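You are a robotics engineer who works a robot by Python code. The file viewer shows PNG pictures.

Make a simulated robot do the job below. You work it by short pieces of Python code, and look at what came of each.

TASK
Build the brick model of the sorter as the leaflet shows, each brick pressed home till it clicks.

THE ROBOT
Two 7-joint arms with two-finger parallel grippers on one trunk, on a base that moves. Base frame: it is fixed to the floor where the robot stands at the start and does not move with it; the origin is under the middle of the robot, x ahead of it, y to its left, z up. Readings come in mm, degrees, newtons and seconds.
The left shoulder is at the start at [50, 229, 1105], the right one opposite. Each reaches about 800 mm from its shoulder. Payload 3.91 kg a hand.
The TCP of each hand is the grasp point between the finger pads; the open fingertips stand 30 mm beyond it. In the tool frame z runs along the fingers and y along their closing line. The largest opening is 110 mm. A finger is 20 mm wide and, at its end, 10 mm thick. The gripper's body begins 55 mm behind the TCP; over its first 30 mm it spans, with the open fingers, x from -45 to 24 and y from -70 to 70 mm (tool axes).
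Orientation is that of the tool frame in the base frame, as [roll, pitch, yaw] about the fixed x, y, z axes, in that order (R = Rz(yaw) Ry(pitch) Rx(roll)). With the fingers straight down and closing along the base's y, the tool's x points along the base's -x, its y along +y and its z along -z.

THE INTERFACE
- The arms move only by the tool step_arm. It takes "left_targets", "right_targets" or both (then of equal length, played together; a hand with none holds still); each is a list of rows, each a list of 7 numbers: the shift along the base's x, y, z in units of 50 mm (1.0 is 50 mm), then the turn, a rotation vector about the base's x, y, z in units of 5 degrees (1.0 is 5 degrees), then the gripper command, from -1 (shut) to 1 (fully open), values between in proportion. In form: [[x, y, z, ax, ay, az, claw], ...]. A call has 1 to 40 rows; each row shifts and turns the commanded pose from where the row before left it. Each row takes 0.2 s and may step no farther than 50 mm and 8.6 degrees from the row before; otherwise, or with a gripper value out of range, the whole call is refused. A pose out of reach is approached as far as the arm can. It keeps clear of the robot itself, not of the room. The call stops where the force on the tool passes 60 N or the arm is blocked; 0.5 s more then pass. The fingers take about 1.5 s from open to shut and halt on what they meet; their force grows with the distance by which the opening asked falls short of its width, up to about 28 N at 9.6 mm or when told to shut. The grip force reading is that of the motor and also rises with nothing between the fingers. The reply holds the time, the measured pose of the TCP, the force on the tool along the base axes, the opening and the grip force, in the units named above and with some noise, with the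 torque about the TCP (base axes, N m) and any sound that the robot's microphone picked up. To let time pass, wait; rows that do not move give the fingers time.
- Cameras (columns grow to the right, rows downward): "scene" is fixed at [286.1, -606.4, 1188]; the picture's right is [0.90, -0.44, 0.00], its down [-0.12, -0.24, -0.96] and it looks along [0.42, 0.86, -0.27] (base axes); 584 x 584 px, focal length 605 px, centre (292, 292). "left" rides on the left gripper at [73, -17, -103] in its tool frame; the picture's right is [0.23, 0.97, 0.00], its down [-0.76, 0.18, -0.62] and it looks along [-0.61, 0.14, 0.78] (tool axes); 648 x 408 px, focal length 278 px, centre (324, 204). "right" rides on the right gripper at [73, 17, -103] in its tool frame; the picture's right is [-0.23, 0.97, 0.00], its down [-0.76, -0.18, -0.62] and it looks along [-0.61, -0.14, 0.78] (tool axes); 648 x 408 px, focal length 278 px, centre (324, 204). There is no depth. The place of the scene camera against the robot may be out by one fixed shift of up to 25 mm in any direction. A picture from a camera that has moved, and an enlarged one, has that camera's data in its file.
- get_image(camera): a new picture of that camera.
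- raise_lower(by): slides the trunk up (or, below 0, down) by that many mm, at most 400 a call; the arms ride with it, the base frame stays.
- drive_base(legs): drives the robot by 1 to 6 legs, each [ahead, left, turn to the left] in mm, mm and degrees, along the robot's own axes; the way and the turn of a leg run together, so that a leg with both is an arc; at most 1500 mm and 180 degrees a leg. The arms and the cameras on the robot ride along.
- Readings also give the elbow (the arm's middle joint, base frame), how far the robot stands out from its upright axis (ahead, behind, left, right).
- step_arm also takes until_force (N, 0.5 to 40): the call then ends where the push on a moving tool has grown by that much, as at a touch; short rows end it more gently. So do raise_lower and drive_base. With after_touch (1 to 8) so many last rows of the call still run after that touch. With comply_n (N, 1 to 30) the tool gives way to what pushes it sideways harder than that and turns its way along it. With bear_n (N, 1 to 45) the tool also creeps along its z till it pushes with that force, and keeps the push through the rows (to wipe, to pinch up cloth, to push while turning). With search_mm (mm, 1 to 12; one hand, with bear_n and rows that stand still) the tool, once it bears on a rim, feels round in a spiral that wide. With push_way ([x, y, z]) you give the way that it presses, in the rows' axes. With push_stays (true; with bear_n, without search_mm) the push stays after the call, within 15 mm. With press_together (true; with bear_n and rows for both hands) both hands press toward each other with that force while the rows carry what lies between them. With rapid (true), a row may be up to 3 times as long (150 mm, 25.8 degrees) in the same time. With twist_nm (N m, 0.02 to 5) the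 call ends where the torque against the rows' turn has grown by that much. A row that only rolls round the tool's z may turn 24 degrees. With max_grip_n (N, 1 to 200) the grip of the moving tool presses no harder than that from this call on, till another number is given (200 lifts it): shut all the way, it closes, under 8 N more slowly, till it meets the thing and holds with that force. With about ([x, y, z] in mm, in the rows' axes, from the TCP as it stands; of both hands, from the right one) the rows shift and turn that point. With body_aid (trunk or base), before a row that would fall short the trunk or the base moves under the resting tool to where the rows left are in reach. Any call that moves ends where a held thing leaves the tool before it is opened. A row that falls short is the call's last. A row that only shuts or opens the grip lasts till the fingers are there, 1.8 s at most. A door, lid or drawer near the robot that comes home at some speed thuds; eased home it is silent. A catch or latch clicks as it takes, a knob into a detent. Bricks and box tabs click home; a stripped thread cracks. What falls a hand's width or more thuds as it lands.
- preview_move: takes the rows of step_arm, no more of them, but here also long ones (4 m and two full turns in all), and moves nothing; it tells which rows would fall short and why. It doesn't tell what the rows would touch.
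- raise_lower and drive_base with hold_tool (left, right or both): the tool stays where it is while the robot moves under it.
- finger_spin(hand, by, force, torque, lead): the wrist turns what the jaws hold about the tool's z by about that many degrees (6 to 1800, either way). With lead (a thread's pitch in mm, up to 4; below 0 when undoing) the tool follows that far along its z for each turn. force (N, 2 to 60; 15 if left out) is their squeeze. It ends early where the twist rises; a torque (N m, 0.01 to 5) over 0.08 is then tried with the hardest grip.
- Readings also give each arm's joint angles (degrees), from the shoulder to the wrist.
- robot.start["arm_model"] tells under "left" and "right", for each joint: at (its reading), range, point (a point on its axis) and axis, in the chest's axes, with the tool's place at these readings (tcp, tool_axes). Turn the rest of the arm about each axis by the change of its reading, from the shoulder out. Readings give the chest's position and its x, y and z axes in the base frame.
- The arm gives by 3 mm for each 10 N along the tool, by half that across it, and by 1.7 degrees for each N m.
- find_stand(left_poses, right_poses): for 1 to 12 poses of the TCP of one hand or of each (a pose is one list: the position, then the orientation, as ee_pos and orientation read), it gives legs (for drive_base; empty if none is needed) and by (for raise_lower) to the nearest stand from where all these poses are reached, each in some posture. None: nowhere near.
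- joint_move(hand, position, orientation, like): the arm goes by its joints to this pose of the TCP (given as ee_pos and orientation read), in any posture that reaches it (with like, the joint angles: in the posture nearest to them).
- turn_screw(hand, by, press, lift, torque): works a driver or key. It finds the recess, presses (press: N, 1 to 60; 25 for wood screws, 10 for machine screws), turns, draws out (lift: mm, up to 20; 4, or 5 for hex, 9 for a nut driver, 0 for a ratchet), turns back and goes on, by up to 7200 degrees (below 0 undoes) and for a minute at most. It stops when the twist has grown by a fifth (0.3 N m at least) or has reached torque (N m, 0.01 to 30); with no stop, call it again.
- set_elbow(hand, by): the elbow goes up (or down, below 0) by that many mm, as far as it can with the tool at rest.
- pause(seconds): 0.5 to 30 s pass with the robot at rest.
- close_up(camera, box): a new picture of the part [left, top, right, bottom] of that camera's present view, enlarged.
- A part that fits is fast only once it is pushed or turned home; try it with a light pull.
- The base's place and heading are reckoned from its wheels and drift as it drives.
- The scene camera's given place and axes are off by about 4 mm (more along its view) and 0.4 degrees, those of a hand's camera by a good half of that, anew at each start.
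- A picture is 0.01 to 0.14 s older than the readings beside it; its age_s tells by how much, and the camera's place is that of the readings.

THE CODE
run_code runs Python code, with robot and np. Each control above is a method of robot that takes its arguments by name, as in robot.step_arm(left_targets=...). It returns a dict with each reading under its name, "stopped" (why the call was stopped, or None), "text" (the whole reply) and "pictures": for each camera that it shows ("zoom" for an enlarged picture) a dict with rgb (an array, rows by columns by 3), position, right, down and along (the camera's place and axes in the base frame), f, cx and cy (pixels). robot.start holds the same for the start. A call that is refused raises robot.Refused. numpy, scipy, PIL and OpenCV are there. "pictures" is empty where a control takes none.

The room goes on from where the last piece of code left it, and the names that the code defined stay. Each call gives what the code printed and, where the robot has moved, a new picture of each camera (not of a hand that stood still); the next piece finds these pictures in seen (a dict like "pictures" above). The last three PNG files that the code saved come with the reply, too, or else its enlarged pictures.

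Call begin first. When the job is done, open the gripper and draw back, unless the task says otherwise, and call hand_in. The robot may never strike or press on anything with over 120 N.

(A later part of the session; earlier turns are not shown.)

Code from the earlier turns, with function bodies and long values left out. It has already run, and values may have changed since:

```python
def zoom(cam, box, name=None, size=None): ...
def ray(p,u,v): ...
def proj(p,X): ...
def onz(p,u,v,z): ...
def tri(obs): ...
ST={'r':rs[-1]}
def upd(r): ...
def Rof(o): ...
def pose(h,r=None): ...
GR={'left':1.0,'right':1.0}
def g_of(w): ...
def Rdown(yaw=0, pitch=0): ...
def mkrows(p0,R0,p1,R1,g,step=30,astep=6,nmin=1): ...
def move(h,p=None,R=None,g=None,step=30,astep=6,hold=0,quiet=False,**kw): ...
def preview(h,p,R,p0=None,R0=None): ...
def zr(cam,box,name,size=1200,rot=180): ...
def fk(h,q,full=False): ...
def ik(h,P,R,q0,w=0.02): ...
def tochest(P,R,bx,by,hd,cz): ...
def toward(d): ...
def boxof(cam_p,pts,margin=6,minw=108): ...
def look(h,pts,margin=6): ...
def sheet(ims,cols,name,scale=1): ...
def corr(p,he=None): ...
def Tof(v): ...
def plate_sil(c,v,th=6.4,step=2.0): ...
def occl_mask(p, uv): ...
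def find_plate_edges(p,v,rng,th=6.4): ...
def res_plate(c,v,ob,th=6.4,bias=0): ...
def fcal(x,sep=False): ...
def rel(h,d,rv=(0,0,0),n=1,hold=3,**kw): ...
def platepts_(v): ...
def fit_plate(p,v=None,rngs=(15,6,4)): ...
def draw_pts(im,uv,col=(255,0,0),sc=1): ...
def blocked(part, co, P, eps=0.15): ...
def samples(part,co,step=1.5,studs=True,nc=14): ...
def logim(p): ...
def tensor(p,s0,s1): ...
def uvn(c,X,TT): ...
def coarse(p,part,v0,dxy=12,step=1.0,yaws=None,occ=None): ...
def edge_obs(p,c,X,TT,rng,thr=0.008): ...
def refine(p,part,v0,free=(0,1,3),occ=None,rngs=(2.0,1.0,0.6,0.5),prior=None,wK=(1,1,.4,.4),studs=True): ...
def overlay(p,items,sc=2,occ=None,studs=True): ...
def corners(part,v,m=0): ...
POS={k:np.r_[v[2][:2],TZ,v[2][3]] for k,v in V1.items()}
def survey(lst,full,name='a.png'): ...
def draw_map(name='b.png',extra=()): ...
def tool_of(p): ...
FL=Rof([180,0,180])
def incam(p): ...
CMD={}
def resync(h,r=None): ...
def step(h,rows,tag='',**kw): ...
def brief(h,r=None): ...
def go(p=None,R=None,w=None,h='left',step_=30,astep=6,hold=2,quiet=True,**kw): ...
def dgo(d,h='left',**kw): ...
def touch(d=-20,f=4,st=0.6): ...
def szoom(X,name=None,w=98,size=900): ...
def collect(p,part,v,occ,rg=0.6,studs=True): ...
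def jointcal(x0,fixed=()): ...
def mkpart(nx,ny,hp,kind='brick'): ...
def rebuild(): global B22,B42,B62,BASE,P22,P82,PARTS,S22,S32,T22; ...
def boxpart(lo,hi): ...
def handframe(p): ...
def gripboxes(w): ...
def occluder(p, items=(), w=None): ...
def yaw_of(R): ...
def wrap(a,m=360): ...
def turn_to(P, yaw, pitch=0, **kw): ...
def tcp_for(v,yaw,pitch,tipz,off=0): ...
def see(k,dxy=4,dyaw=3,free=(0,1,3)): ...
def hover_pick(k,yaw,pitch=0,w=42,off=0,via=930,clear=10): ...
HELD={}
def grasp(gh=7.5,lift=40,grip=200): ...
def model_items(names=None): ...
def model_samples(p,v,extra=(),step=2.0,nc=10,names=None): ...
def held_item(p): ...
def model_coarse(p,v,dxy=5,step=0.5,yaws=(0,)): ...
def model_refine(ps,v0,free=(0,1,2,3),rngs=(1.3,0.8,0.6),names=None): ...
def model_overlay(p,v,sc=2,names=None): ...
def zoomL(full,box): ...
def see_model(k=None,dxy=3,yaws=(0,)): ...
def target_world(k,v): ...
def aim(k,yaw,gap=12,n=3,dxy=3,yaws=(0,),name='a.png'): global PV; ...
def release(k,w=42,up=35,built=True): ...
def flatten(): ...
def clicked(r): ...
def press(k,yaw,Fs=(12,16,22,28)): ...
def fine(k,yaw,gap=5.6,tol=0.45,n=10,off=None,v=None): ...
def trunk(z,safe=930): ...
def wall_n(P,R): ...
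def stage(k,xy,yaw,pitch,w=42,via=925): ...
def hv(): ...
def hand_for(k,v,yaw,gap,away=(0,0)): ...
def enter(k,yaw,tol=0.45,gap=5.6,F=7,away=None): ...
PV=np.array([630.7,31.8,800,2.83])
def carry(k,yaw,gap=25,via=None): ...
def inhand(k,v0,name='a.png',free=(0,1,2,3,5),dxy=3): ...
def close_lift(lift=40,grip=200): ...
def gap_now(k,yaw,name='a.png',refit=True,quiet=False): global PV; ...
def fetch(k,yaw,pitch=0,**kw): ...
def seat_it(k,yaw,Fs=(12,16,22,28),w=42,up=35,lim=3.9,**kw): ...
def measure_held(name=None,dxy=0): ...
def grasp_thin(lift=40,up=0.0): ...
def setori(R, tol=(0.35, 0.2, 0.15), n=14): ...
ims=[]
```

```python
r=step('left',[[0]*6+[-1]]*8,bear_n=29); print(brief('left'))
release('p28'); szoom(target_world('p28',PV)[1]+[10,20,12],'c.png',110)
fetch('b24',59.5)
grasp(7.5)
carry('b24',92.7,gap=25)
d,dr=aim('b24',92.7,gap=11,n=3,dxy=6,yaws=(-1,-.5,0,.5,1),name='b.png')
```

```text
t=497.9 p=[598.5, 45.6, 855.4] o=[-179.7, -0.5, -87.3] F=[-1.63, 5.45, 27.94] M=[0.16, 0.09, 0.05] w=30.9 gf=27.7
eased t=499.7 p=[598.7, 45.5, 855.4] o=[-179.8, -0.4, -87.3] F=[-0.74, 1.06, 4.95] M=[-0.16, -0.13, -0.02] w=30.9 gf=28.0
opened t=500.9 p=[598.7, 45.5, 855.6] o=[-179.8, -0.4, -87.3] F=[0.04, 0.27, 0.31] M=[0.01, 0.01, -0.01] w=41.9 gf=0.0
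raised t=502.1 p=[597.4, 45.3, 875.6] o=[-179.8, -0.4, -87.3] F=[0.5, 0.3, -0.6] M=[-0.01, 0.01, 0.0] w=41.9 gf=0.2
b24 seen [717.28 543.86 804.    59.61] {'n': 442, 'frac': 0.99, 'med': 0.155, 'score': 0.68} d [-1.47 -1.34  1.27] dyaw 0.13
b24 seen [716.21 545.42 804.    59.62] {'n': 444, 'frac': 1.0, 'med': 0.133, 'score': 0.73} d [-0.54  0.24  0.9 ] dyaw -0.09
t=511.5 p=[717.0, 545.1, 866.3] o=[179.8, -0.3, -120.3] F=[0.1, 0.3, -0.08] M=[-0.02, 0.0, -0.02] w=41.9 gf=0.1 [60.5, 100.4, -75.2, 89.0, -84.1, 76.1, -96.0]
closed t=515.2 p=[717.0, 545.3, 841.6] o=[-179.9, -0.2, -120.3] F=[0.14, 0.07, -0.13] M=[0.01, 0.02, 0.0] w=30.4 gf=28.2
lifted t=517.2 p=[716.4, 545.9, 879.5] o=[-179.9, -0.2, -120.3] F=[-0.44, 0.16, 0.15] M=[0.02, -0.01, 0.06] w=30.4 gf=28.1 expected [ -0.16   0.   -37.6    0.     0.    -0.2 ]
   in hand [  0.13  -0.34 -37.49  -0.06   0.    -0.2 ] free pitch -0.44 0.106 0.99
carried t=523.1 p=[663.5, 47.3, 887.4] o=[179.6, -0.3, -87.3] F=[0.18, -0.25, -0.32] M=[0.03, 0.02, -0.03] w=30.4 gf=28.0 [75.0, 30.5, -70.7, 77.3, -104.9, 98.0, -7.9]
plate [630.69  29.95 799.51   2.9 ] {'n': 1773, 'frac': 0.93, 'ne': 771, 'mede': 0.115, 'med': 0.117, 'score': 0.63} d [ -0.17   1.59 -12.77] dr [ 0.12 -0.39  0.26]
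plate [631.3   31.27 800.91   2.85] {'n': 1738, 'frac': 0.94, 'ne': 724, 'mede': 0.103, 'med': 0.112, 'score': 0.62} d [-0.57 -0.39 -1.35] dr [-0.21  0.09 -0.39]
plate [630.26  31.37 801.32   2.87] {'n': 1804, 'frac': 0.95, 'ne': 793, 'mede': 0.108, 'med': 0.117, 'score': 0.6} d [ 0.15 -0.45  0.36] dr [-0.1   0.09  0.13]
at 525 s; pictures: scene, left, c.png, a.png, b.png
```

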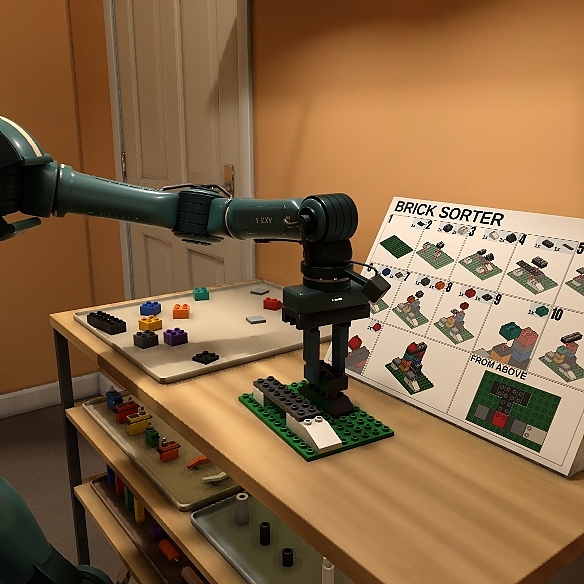

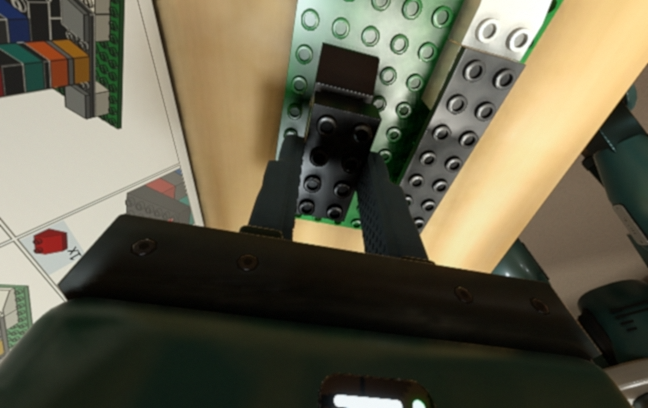

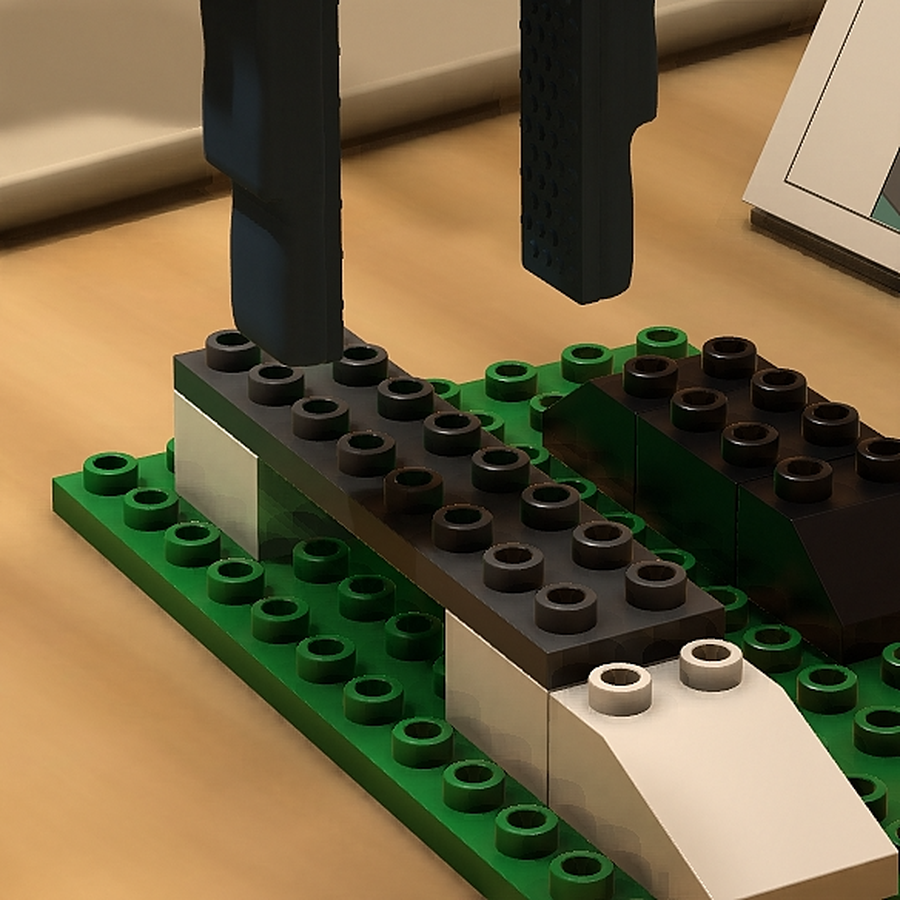

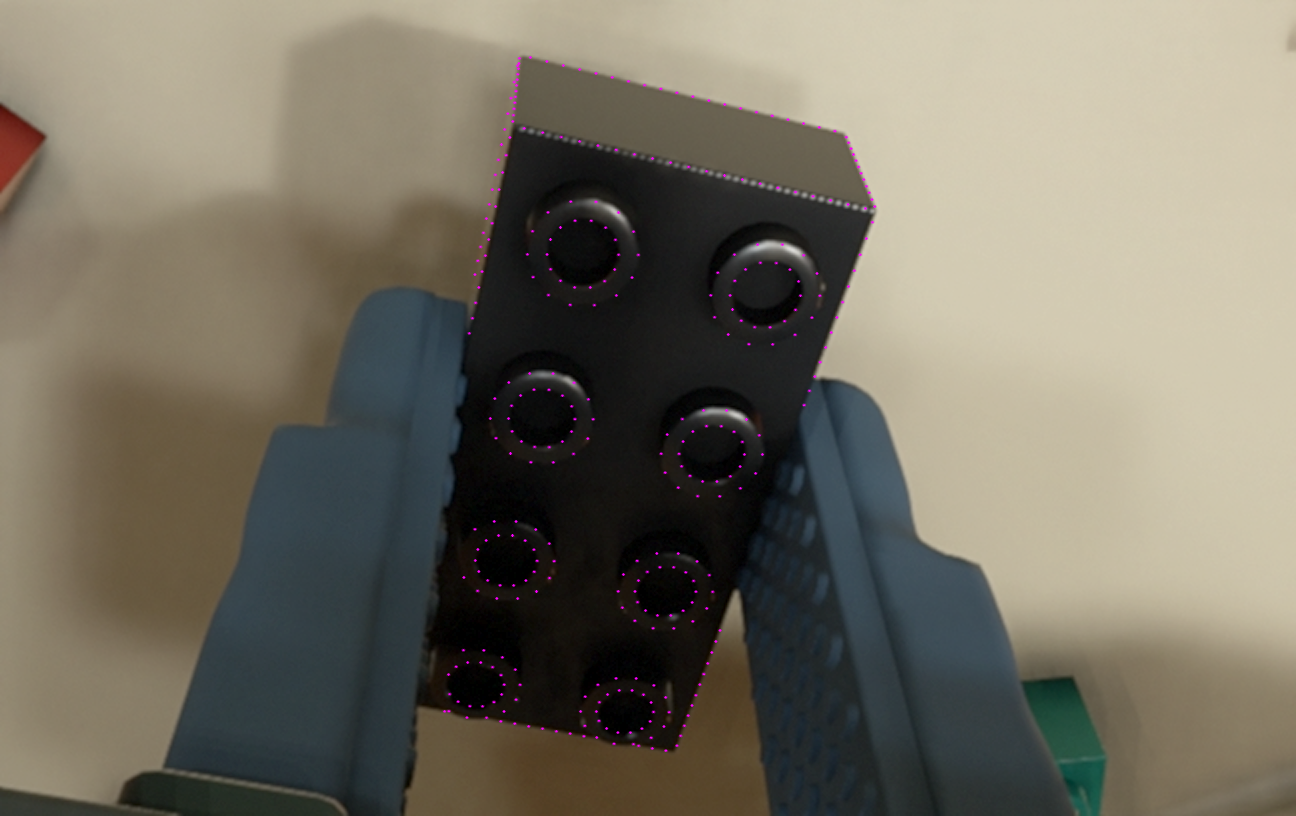

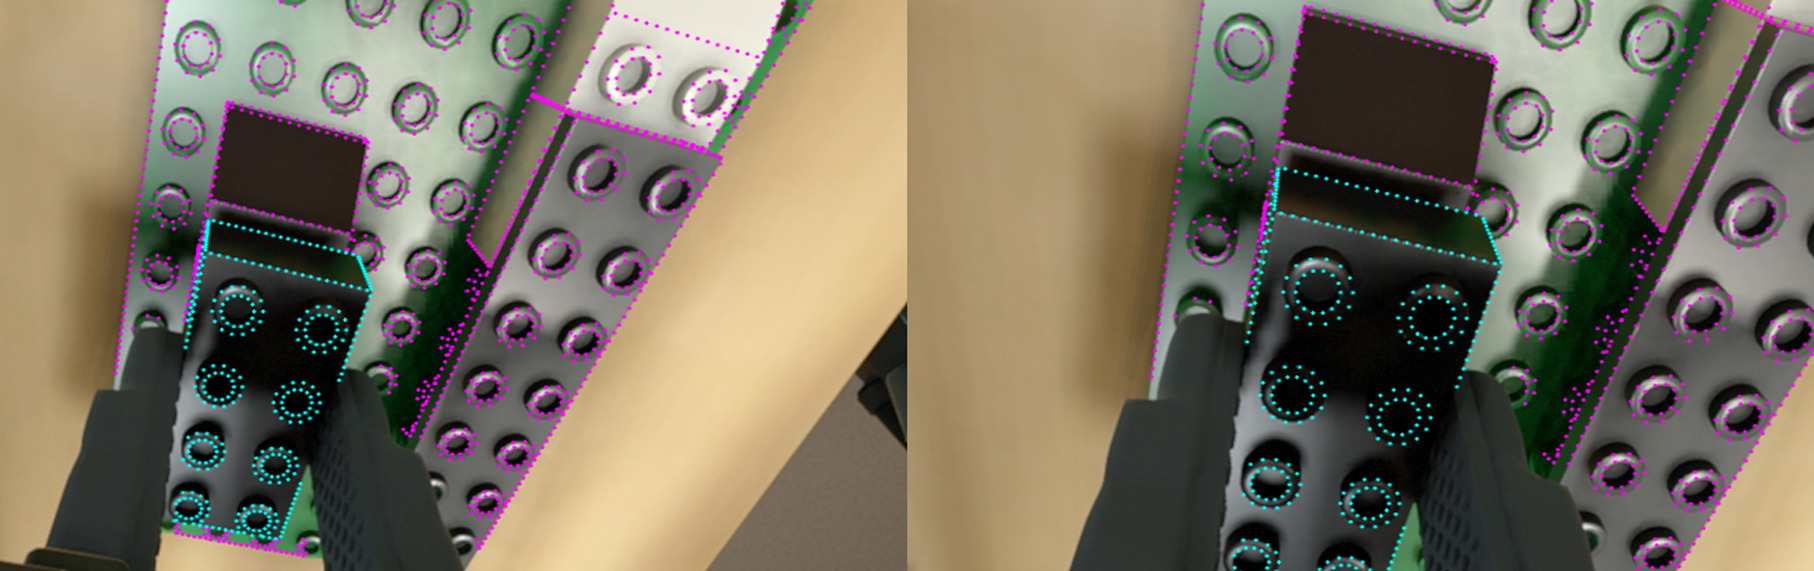

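```python
DARK={'bp':0.7,'b24':0.3,'b26':0.1,'dg':0.4}
def hv():
    v=HELD['v'].copy(); v[:3]+=np.array([-0.45,0,0.6])*DARK.get(HELD['k'],0); return v
setori(ST['aimR'],(0.35,0.3,0.25))
seat_it('b24',92.7,Fs=(15,23,30),F=8)
```

```text
ori 0 [0.1  0.1  0.13]
   in hand [  0.    -0.37 -37.31  -0.05   0.    -0.2 ] free pitch -0.31 0.087 0.96
   off seat [-0.73  0.94  6.61] dr [ 0.18 -0.08 -0.12] plate [631.39  29.96 800.66   2.89] 0.116 0.64
   off seat [0.08 0.36 5.46] dr [ 0.04  0.04 -0.09] plate [631.68  30.5  799.87   2.71] 0.111 0.64
entered t=528.6 p=[662.3, 48.6, 866.9] o=[-179.8, -0.2, -87.1] F=[-0.32, 1.36, 6.69] M=[0.03, -0.02, 0.08] w=30.4 gf=28.0
   in hand [  0.04  -0.32 -37.4   -0.03   0.    -0.2 ] free pitch -0.51 0.099 0.92
   off seat [0.08 0.05 3.23] dr [-0.06 -0.16 -0.02] plate [631.07  31.02 799.7    2.83] 0.112 0.65
press 15 t=530.5 p=[662.4, 48.6, 866.6] o=[-179.8, -0.2, -87.1] F=[-1.02, 2.96, 13.9] M=[0.08, 0.0, 0.05] w=30.4 gf=27.9
   in hand [  0.02  -0.33 -37.35  -0.06   0.    -0.2 ] free pitch -0.48 0.106 0.91
   off seat [0.13 0.05 2.87] dr [-0.07 -0.25  0.  ] plate [631.01  30.9  799.71   2.81] 0.109 0.64
  >>  ['heard: click']
press 23 t=532.3 p=[663.3, 49.4, 863.9] o=[-179.8, -0.2, -87.1] F=[-1.4, 4.46, 19.78] M=[0.2, 0.11, 0.03] w=30.4 gf=28.0
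   in hand [  0.01  -0.35 -37.29  -0.06   0.    -0.2 ] free pitch -0.7 0.124 0.97
   off seat [ 0.21 -0.02 -0.08] dr [ 0.02 -0.18 -0.06] plate [630.7   32.29 801.01   2.85] 0.109 0.61
eased t=534.1 p=[663.5, 49.2, 863.9] o=[-179.7, -0.3, -87.2] F=[-0.47, 1.28, 4.77] M=[-0.01, -0.03, -0.01] w=30.4 gf=28.2
opened t=535.3 p=[663.0, 48.7, 862.4] o=[-179.7, -0.3, -87.2] F=[-0.07, -0.13, 0.31] M=[-0.01, -0.03, 0.01] w=42.4 gf=0.1
raised t=536.5 p=[662.0, 49.1, 881.8] o=[-179.7, -0.3, -87.2] F=[0.6, 0.8, 0.3] M=[-0.02, -0.01, -0.02] w=42.4 gf=0.0
placed b24 [630.8   31.23 800.04   2.76] {'n': 2890, 'frac': 0.95, 'ne': 1300, 'mede': 0.18, 'med': 0.138, 'score': 0.63}
at 537 s; pictures: scene, left, a.png, b.png
```

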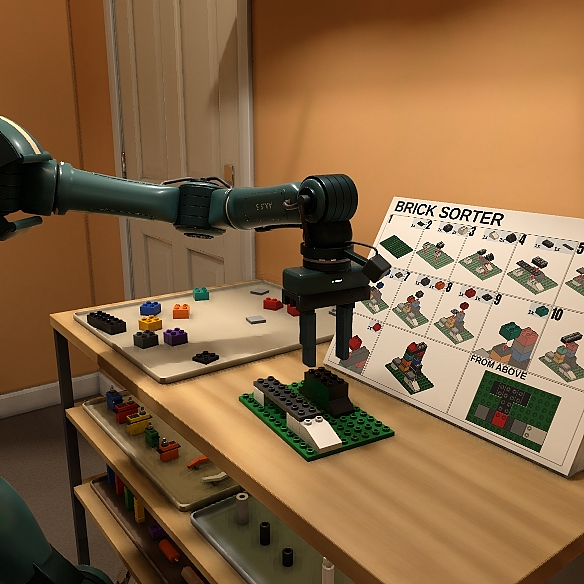

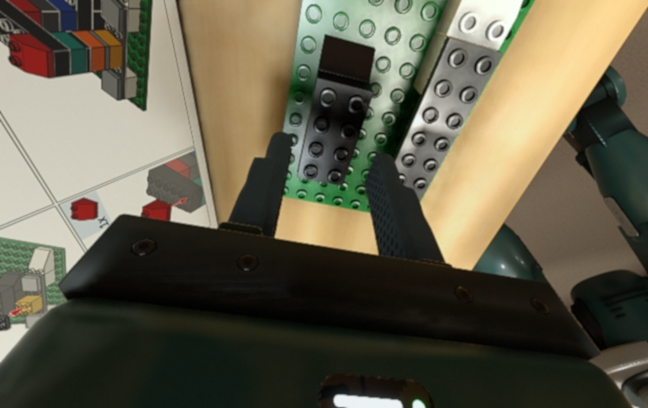

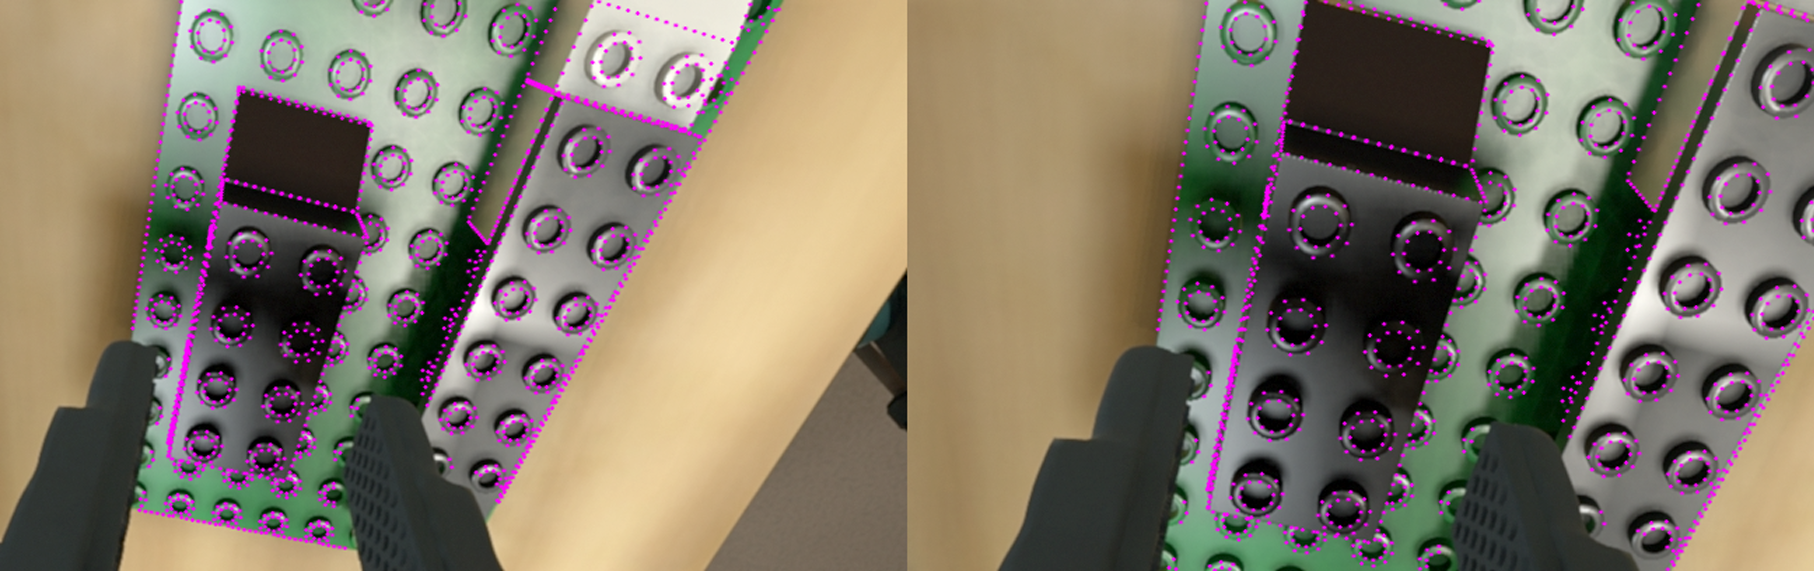

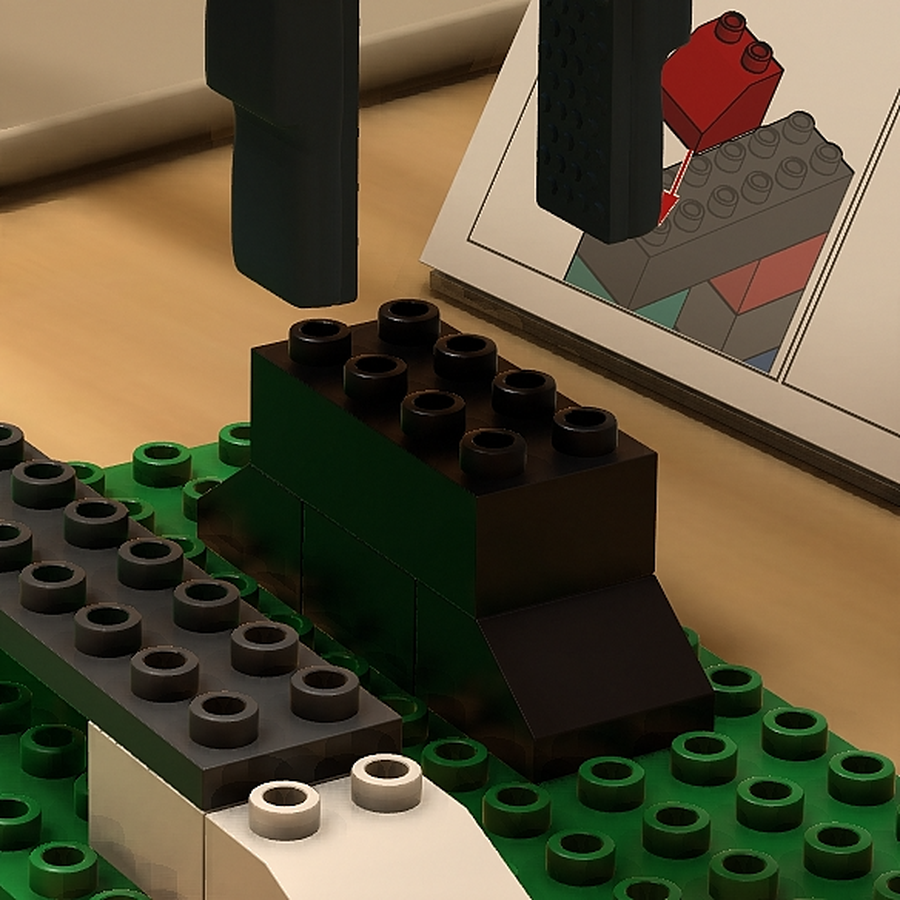

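```python
fetch('t1',87.2)
grasp_thin(up=1.0)
carry('t1',92.8,gap=25)
d,dr=aim('t1',92.8,gap=11,n=3,dxy=6,yaws=(-1,-.5,0,.5,1),name='b.png')
```

```text
t1 seen [727.62 439.69 804.    87.24] {'n': 129, 'frac': 1.0, 'med': 0.051, 'score': 0.64} d [-0.61  0.69 -0.51] dyaw -0.04
t1 seen [729.2  438.03 804.    87.29] {'n': 129, 'frac': 1.0, 'med': 0.062, 'score': 0.62} d [ 0.04 -0.78 -0.26] dyaw -0.0
t=544.2 p=[728.4, 439.2, 856.4] o=[-180.0, 0.2, -92.7] F=[-0.29, -0.09, 0.12] M=[0.01, 0.0, 0.02] w=42.4 gf=0.1 [56.5, 88.6, -66.3, 93.4, -91.5, 80.3, -52.2]
  >>  ["stopped in row 13 (left hand): the force on the tool changed by as much as was asked; the commanded pose now lies on the row's line, as far along as the tool got"]
t=549.1 p=[729.3, 439.4, 833.4] o=[179.7, -0.3, -92.7] F=[0.0, 0.3, 0.2] M=[0.01, -0.01, 0.0] w=42.4 gf=0.0 STOP:stopped in row 13 (left hand): the force on the tool changed by as much as was asked; the commanded pose now lies on the row's line, as far along as the tool got
floor at tip z 803.4
closed t=551.1 p=[727.9, 436.6, 835.6] o=[179.7, -0.3, -92.8] F=[0.14, 0.12, -0.18] M=[0.0, -0.01, -0.01] w=30.9 gf=28.3
lifted t=553.1 p=[728.5, 438.7, 874.4] o=[179.7, -0.3, -92.7] F=[-0.14, 0.01, -0.11] M=[-0.03, 0.02, 0.01] w=30.9 gf=27.9 expected [  1.65   0.   -31.58   0.     0.    -0.3 ]
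   in hand [  1.69  -0.18 -31.77   0.16   0.    -0.3 ] free pitch 1.39 0.035 1.0
carried t=558.7 p=[594.1, 94.0, 889.0] o=[179.9, 0.0, -87.6] F=[0.08, -0.28, -0.02] M=[0.03, 0.01, 0.02] w=30.9 gf=28.1 [71.1, 39.9, -69.9, 100.7, -102.8, 99.9, 5.4]
plate [632.48  32.18 801.64   2.79] {'n': 1529, 'frac': 0.96, 'ne': 586, 'mede': 0.133, 'med': 0.137, 'score': 0.5} d [  2.26  -1.24 -14.99] dr [-0.3  -0.11  0.23]
plate [631.51  31.19 800.22   2.7 ] {'n': 1319, 'frac': 0.96, 'ne': 489, 'mede': 0.131, 'med': 0.131, 'score': 0.58} d [-0.71 -0.01  0.48] dr [0.6  0.03 0.14]
plate [631.33  31.71 800.8    2.79] {'n': 1361, 'frac': 0.96, 'ne': 518, 'mede': 0.139, 'med': 0.134, 'score': 0.54} d [ 0.1  -0.17  0.48] dr [-0.29 -0.11 -0.47]
at 561 s; pictures: scene, left, a.png, b.png
```

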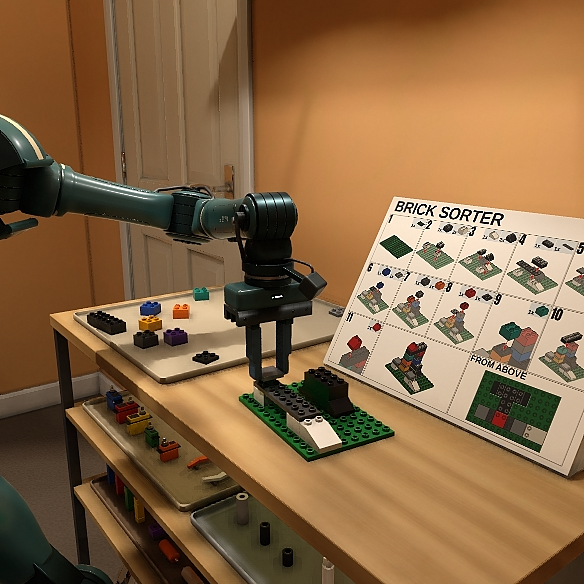

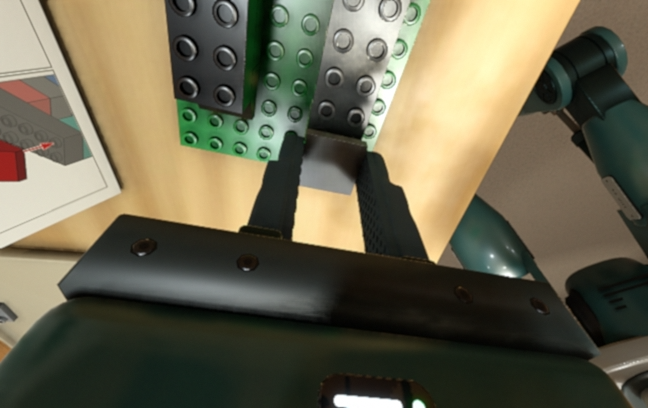

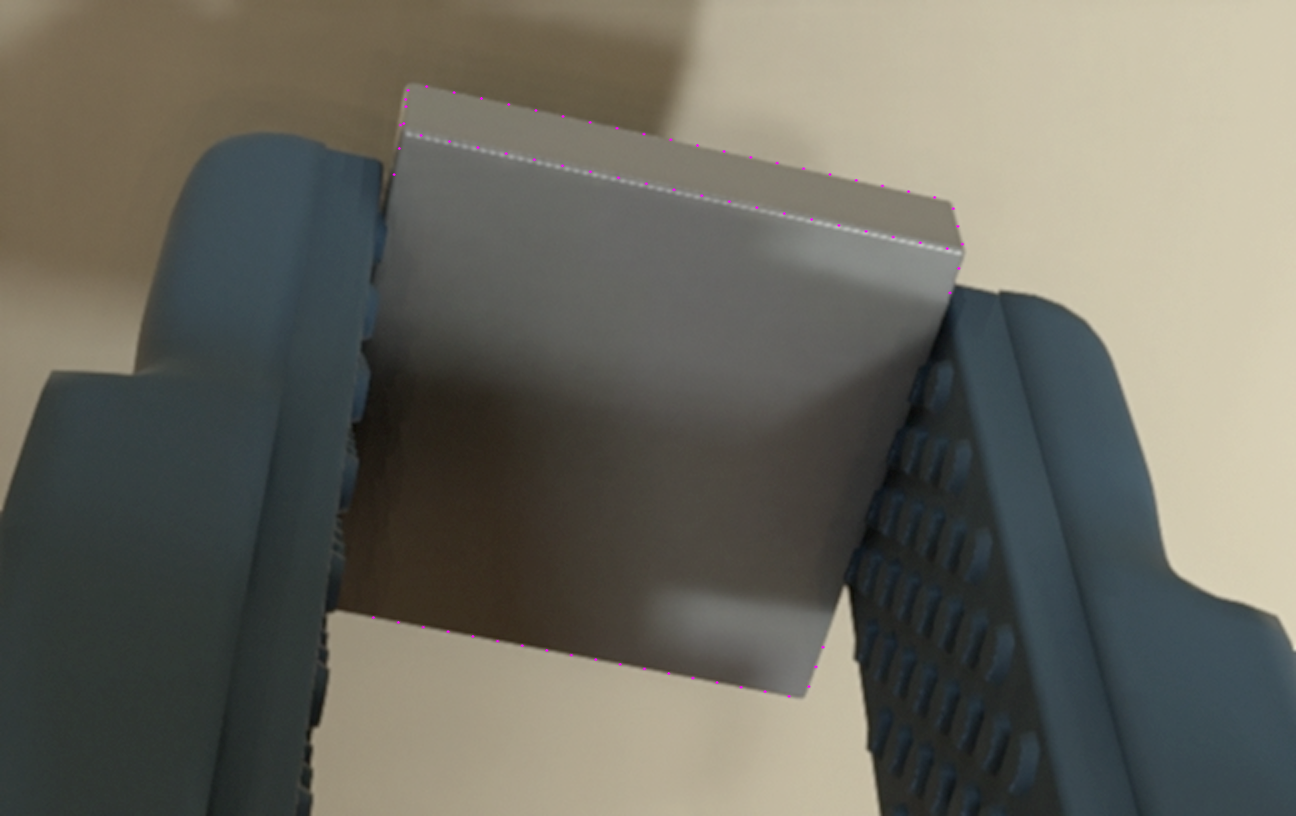

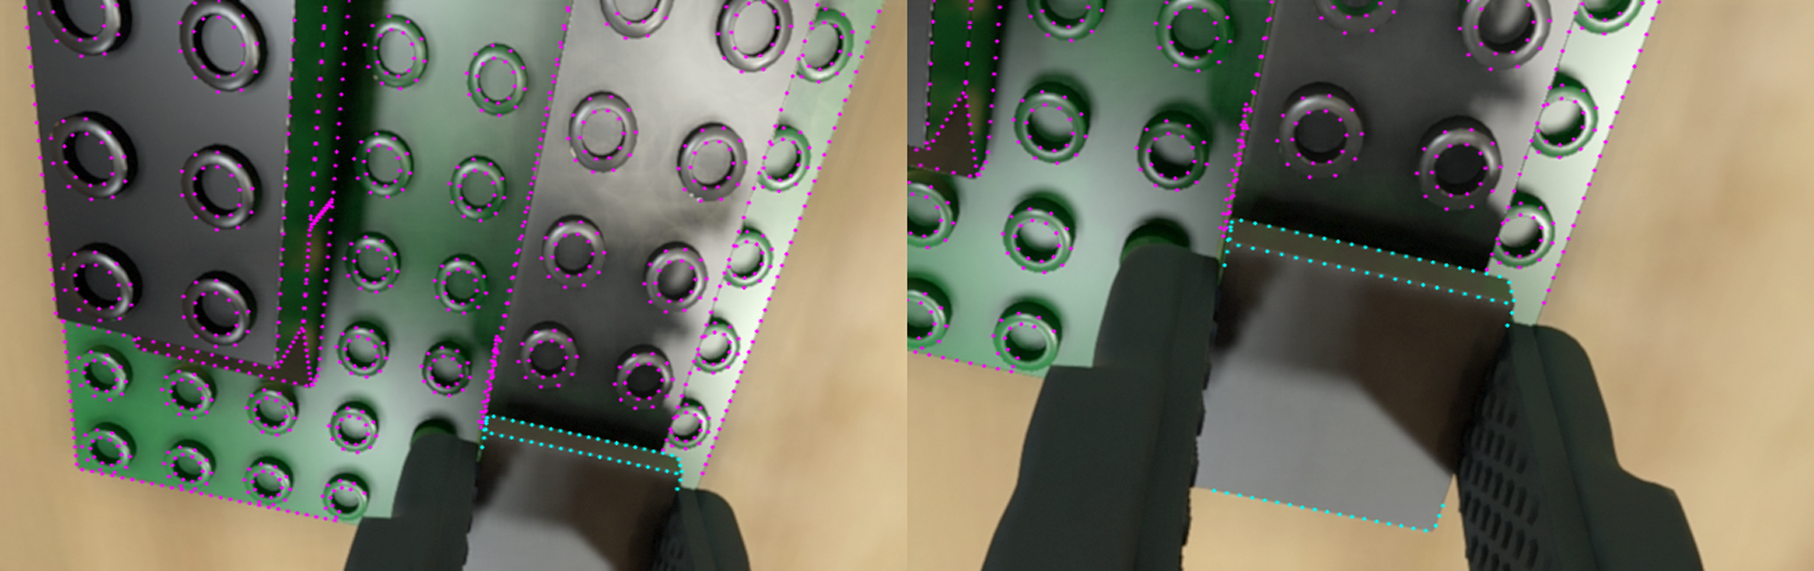

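```python
DARK.update(t1=0.4,t2=0.4)
setori(ST['aimR'],(0.4,0.35,0.35))
seat_it('t1',92.8)
```

```text
ori 1 [-0.1   0.3   0.03]
   in hand [  1.38  -0.32 -31.28   0.19   0.    -0.3 ] free pitch 1.96 0.036 1.0
   off seat [-0.33 -0.29  6.48] dr [ 0.23  0.14 -0.1 ] plate [631.49  29.99 799.77   2.82] 0.128 0.59
entered t=564.2 p=[597.5, 90.7, 864.5] o=[179.9, 0.0, -87.4] F=[-0.33, 1.11, 5.48] M=[0.02, 0.04, 0.0] w=30.9 gf=28.3
   in hand [  1.09  -0.52 -30.85   0.47   0.    -0.3 ] free pitch -1.54 0.061 1.0
   off seat [-0.29  0.33  2.49] dr [ 0.2   0.1  -0.06] plate [631.63  30.56 800.72   2.71] 0.138 0.54
  >>  ['heard: click']
press 12 t=566.0 p=[596.3, 91.1, 862.8] o=[-179.9, -0.3, -87.4] F=[-0.73, 2.46, 9.71] M=[0.09, 0.09, 0.01] w=30.9 gf=27.8
   in hand [  1.06  -0.46 -30.8    0.25   0.    -0.3 ] free pitch -1.66 0.048 1.0
   off seat [-0.29  0.35 -0.51] dr [ 0.01 -0.09 -0.04] plate [632.32  30.55 799.     2.97] 0.126 0.55
eased t=567.8 p=[596.3, 91.1, 862.9] o=[-179.9, -0.2, -87.4] F=[-0.25, 0.65, 2.77] M=[-0.03, -0.04, 0.04] w=30.9 gf=27.8
opened t=569.0 p=[596.2, 91.2, 862.4] o=[-179.9, -0.2, -87.4] F=[-0.06, 0.22, 0.68] M=[0.0, -0.04, 0.03] w=42.0 gf=0.2
raised t=570.2 p=[594.5, 91.3, 882.4] o=[-180.0, -0.2, -87.4] F=[0.2, 0.4, -0.5] M=[0.01, 0.0, 0.0] w=42.0 gf=0.1
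placed t1 [632.71  29.64 800.56   2.94] {'n': 1821, 'frac': 0.97, 'ne': 871, 'mede': 0.175, 'med': 0.146, 'score': 0.56}
at 571 s; pictures: scene, left, a.png, b.png
```

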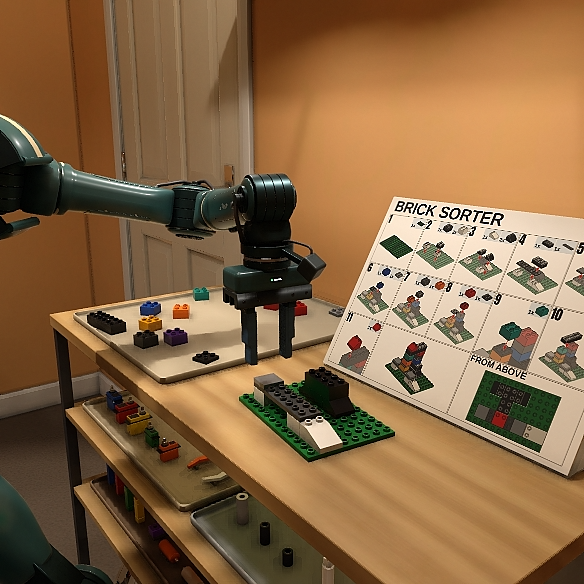

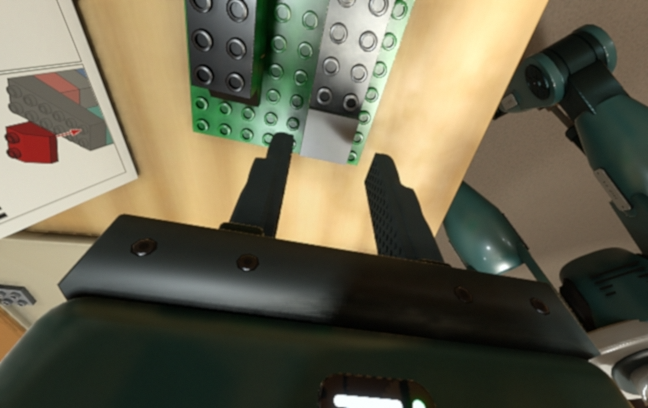

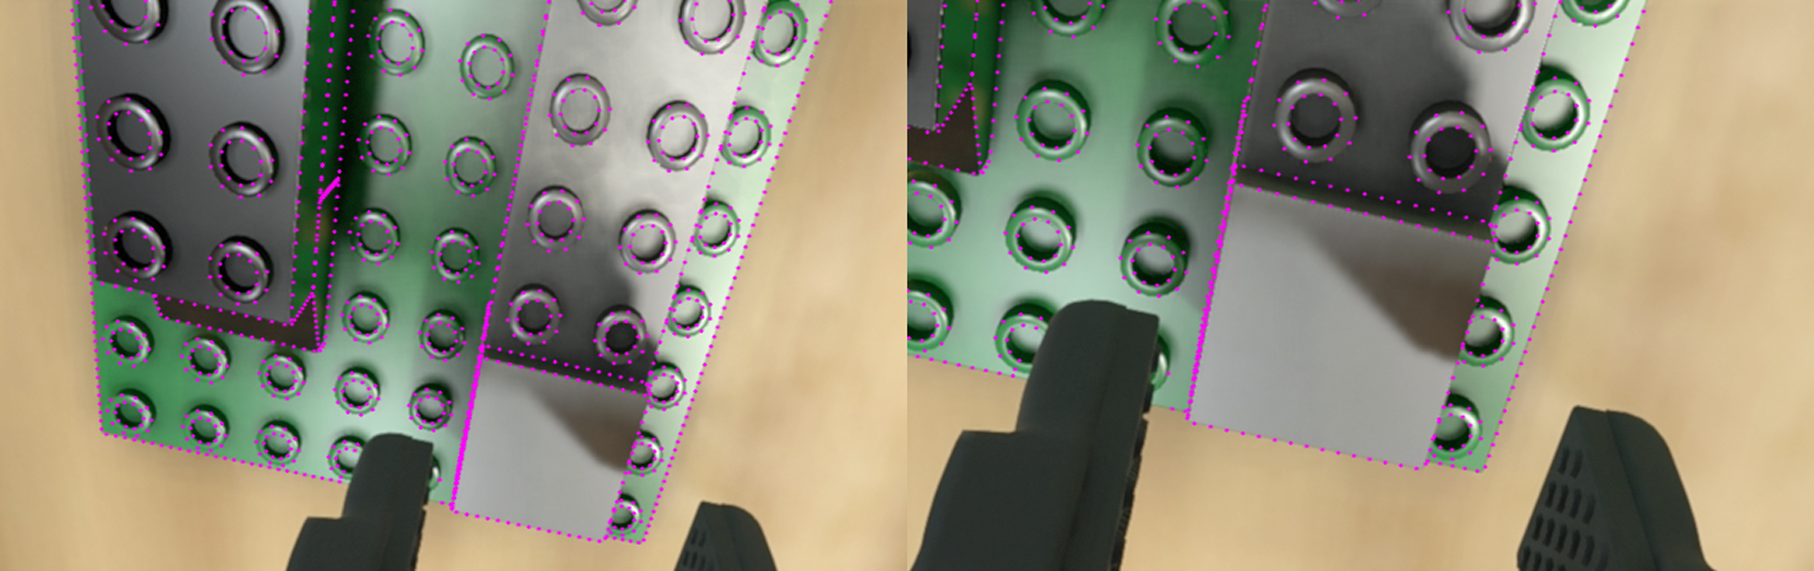

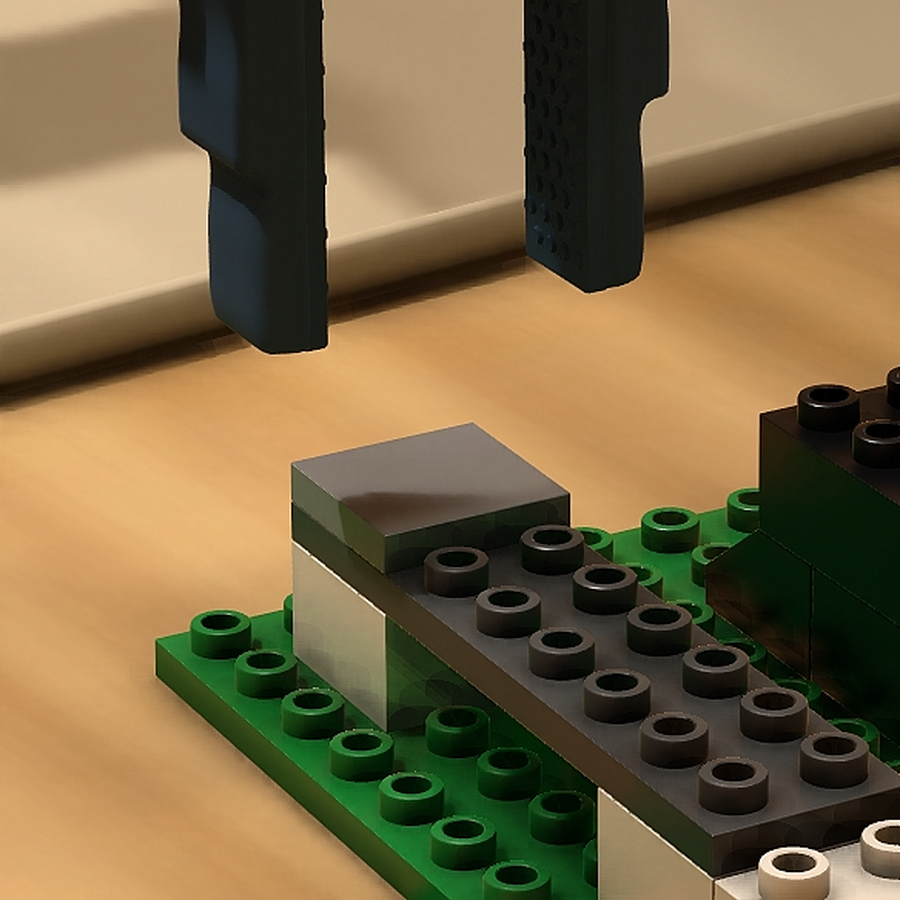

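```python
go(np.r_[CMD['left'][0][:2],930],hold=0); turn_to([650,270,930],60); turn_to([740,520,930],30,8)
for tz in (96,2): print(preview('left',tcp_for(POS['t2'],28.7,9,tz),Rdown(28.7,9)), wall_n(tcp_for(POS['t2'],28.7,9,tz),Rdown(28.7,9)))
hover_pick('t2',28.7,9,via=915)
```

```text
every row is in reach (np.float64(978.0), np.float64(898.4))
every row is in reach (np.float64(978.0), np.float64(804.4))
t2 seen [822.41 633.83 804.    29.03] {'n': 129, 'frac': 1.0, 'med': 0.066, 'score': 0.58} d [-3.6  -2.38 -0.94] dyaw 0.44
t2 seen [823.05 633.3  804.    28.99] {'n': 129, 'frac': 1.0, 'med': 0.084, 'score': 0.58} d [-0.51  0.05 -1.24] dyaw -0.07
t=579.9 p=[819.2, 629.5, 856.3] o=[179.8, 8.8, -150.9] F=[-0.33, -0.3, 0.07] M=[-0.02, 0.0, 0.0] w=42.0 gf=0.0 [57.2, 86.8, -67.5, 54.5, -90.5, 73.3, -146.9]
at 580 s; pictures: scene, left, a.png
```

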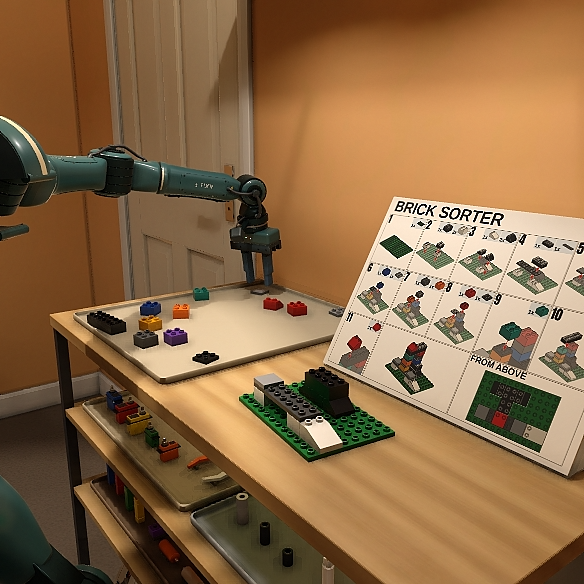

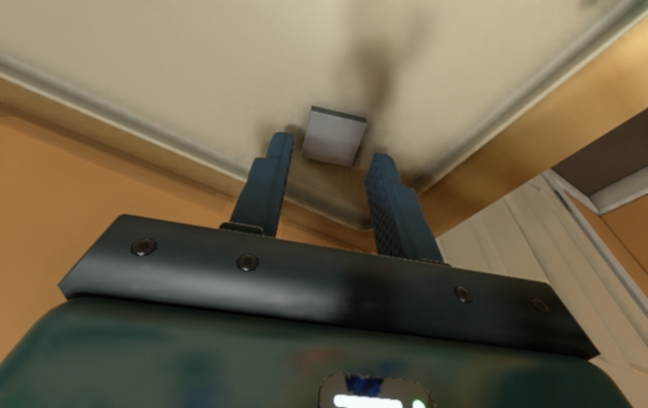

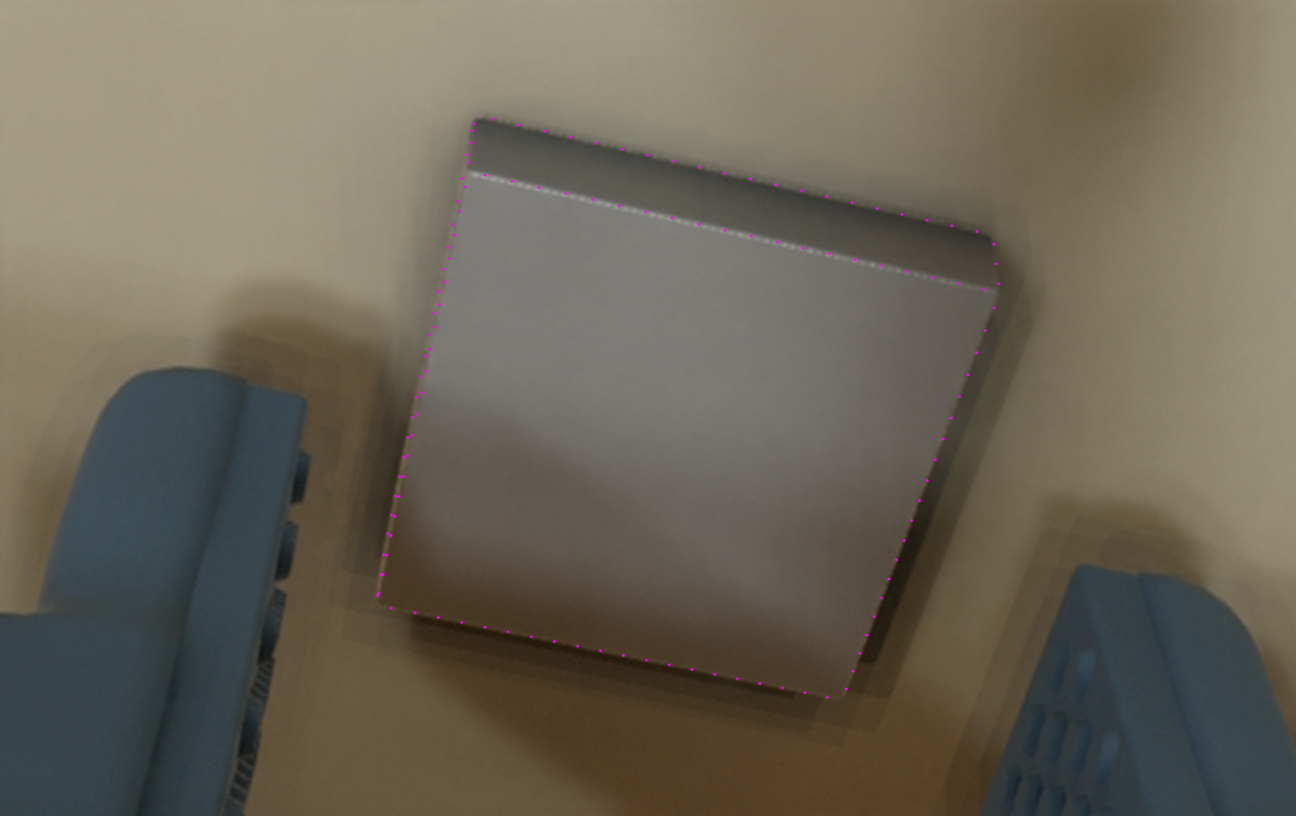

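```python
grasp_thin()
stage('t2',[670,380],40,9,via=905)
hover_pick('t2',40,0)
grasp_thin(up=0.8)
carry('t2',92.9,gap=25)
d,dr=aim('t2',92.9,gap=11,n=3,dxy=6,yaws=(-1,-.5,0,.5,1),name='b.png')
```

```text
>>  ["stopped in row 13 (left hand): the force on the tool changed by as much as was asked; the commanded pose now lies on the row's line, as far along as the tool got"]
t=584.8 p=[818.4, 630.2, 835.3] o=[-179.8, 9.0, -151.4] F=[0.5, -0.4, 1.3] M=[0.0, -0.01, -0.01] w=42.0 gf=0.0 STOP:stopped in row 13 (left hand): the force on the tool changed by as much as was asked; the commanded pose now lies on the row's line, as far along as the tool got
floor at tip z 804.1
closed t=585.9 p=[818.3, 630.4, 835.3] o=[-179.9, 9.0, -151.3] F=[0.0, 0.27, 0.25] M=[-0.01, 0.01, -0.01] w=30.8 gf=27.8
lifted t=587.9 p=[816.9, 630.9, 875.2] o=[-179.8, 9.0, -151.3] F=[0.04, 0.01, 0.0] M=[0.0, -0.02, 0.01] w=30.8 gf=28.0 expected [  0.6    0.   -31.78   0.     0.     9.  ]
   in hand [  0.86  -0.2  -32.59   0.34   0.     9.  ] free pitch 10.08 0.049 1.0
  >>  ["stopped in row 15 (left hand): the force on the tool changed by as much as was asked; the commanded pose now lies on the row's line, as far along as the tool got"]
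t=596.2 p=[665.1, 376.1, 835.6] o=[-180.0, 9.2, -139.8] F=[1.1, 0.5, 0.1] M=[-0.02, -0.03, 0.03] w=30.8 gf=28.0 STOP:stopped in row 15 (left hand): the force on the tool changed by as much as was asked; the commanded pose now lies on the row's line, as far along as the tool got
set down at [665.1, 376.1, 835.6] expected z 836.1
opened t=597.5 p=[665.2, 376.0, 835.5] o=[180.0, 9.1, -140.1] F=[0.07, 0.14, 0.02] M=[0.01, 0.02, 0.01] w=42.0 gf=0.1
t2 seen [671.22 379.69 804.    40.49] {'n': 129, 'frac': 1.0, 'med': 0.064, 'score': 0.64} d [ 0.49 -0.   -0.35] dyaw 0.53
t2 seen [670.12 379.77 804.    40.54] {'n': 129, 'frac': 1.0, 'med': 0.047, 'score': 0.67} d [ 0.25 -0.22 -0.29] dyaw 0.03
t=601.4 p=[670.7, 379.4, 854.4] o=[-179.9, -0.3, -139.4] F=[-0.1, 0.03, 0.06] M=[-0.03, -0.01, 0.01] w=42.0 gf=0.0 [49.3, 88.4, -59.6, 109.0, -94.1, 80.5, -83.1]
  >>  ["stopped in row 15 (left hand): the force on the tool changed by as much as was asked; the commanded pose now lies on the row's line, as far along as the tool got"]
t=606.8 p=[670.1, 378.7, 833.8] o=[179.9, 0.3, -139.4] F=[0.2, 0.5, 0.6] M=[0.02, 0.01, -0.02] w=42.0 gf=0.1 STOP:stopped in row 15 (left hand): the force on the tool changed by as much as was asked; the commanded pose now lies on the row's line, as far along as the tool got
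floor at tip z 803.8
closed t=608.8 p=[671.1, 379.6, 835.1] o=[180.0, 0.3, -139.4] F=[0.19, -0.25, 0.08] M=[-0.01, -0.01, -0.02] w=30.7 gf=27.9
lifted t=610.8 p=[670.2, 379.2, 875.5] o=[180.0, 0.3, -139.4] F=[-0.16, 0.05, -0.29] M=[0.01, 0.0, -0.02] w=30.7 gf=27.8 expected [ -0.8   0.  -31.1   0.    0.    0.3]
   in hand [  0.63  -0.32 -30.53   0.28   0.     0.3 ] free pitch -0.25 0.045 0.99
carried t=616.0 p=[603.7, -2.6, 887.2] o=[-179.9, 0.6, -87.3] F=[0.03, -0.26, -0.27] M=[-0.01, -0.01, -0.01] w=30.7 gf=28.0 [76.9, 22.1, -73.9, 78.3, -104.2, 98.8, 2.0]
plate [632.52  30.23 799.94   2.73] {'n': 2000, 'frac': 0.94, 'ne': 953, 'mede': 0.184, 'med': 0.164, 'score': 0.61} d [ -2.05  -0.3  -14.72] dr [-0.3   0.09 -0.25]
plate [631.55  29.71 800.56   2.75] {'n': 1761, 'frac': 0.93, 'ne': 856, 'mede': 0.166, 'med': 0.142, 'score': 0.61} d [-0.98  0.22 -0.13] dr [ 0.11 -0.2   0.27]
plate [632.17  30.43 799.85   2.75] {'n': 1800, 'frac': 0.94, 'ne': 901, 'mede': 0.177, 'med': 0.146, 'score': 0.61} d [-0.25  0.03 -0.39] dr [-0.4  -0.12 -0.23]
at 618 s; pictures: scene, left, a.png, b.png
```

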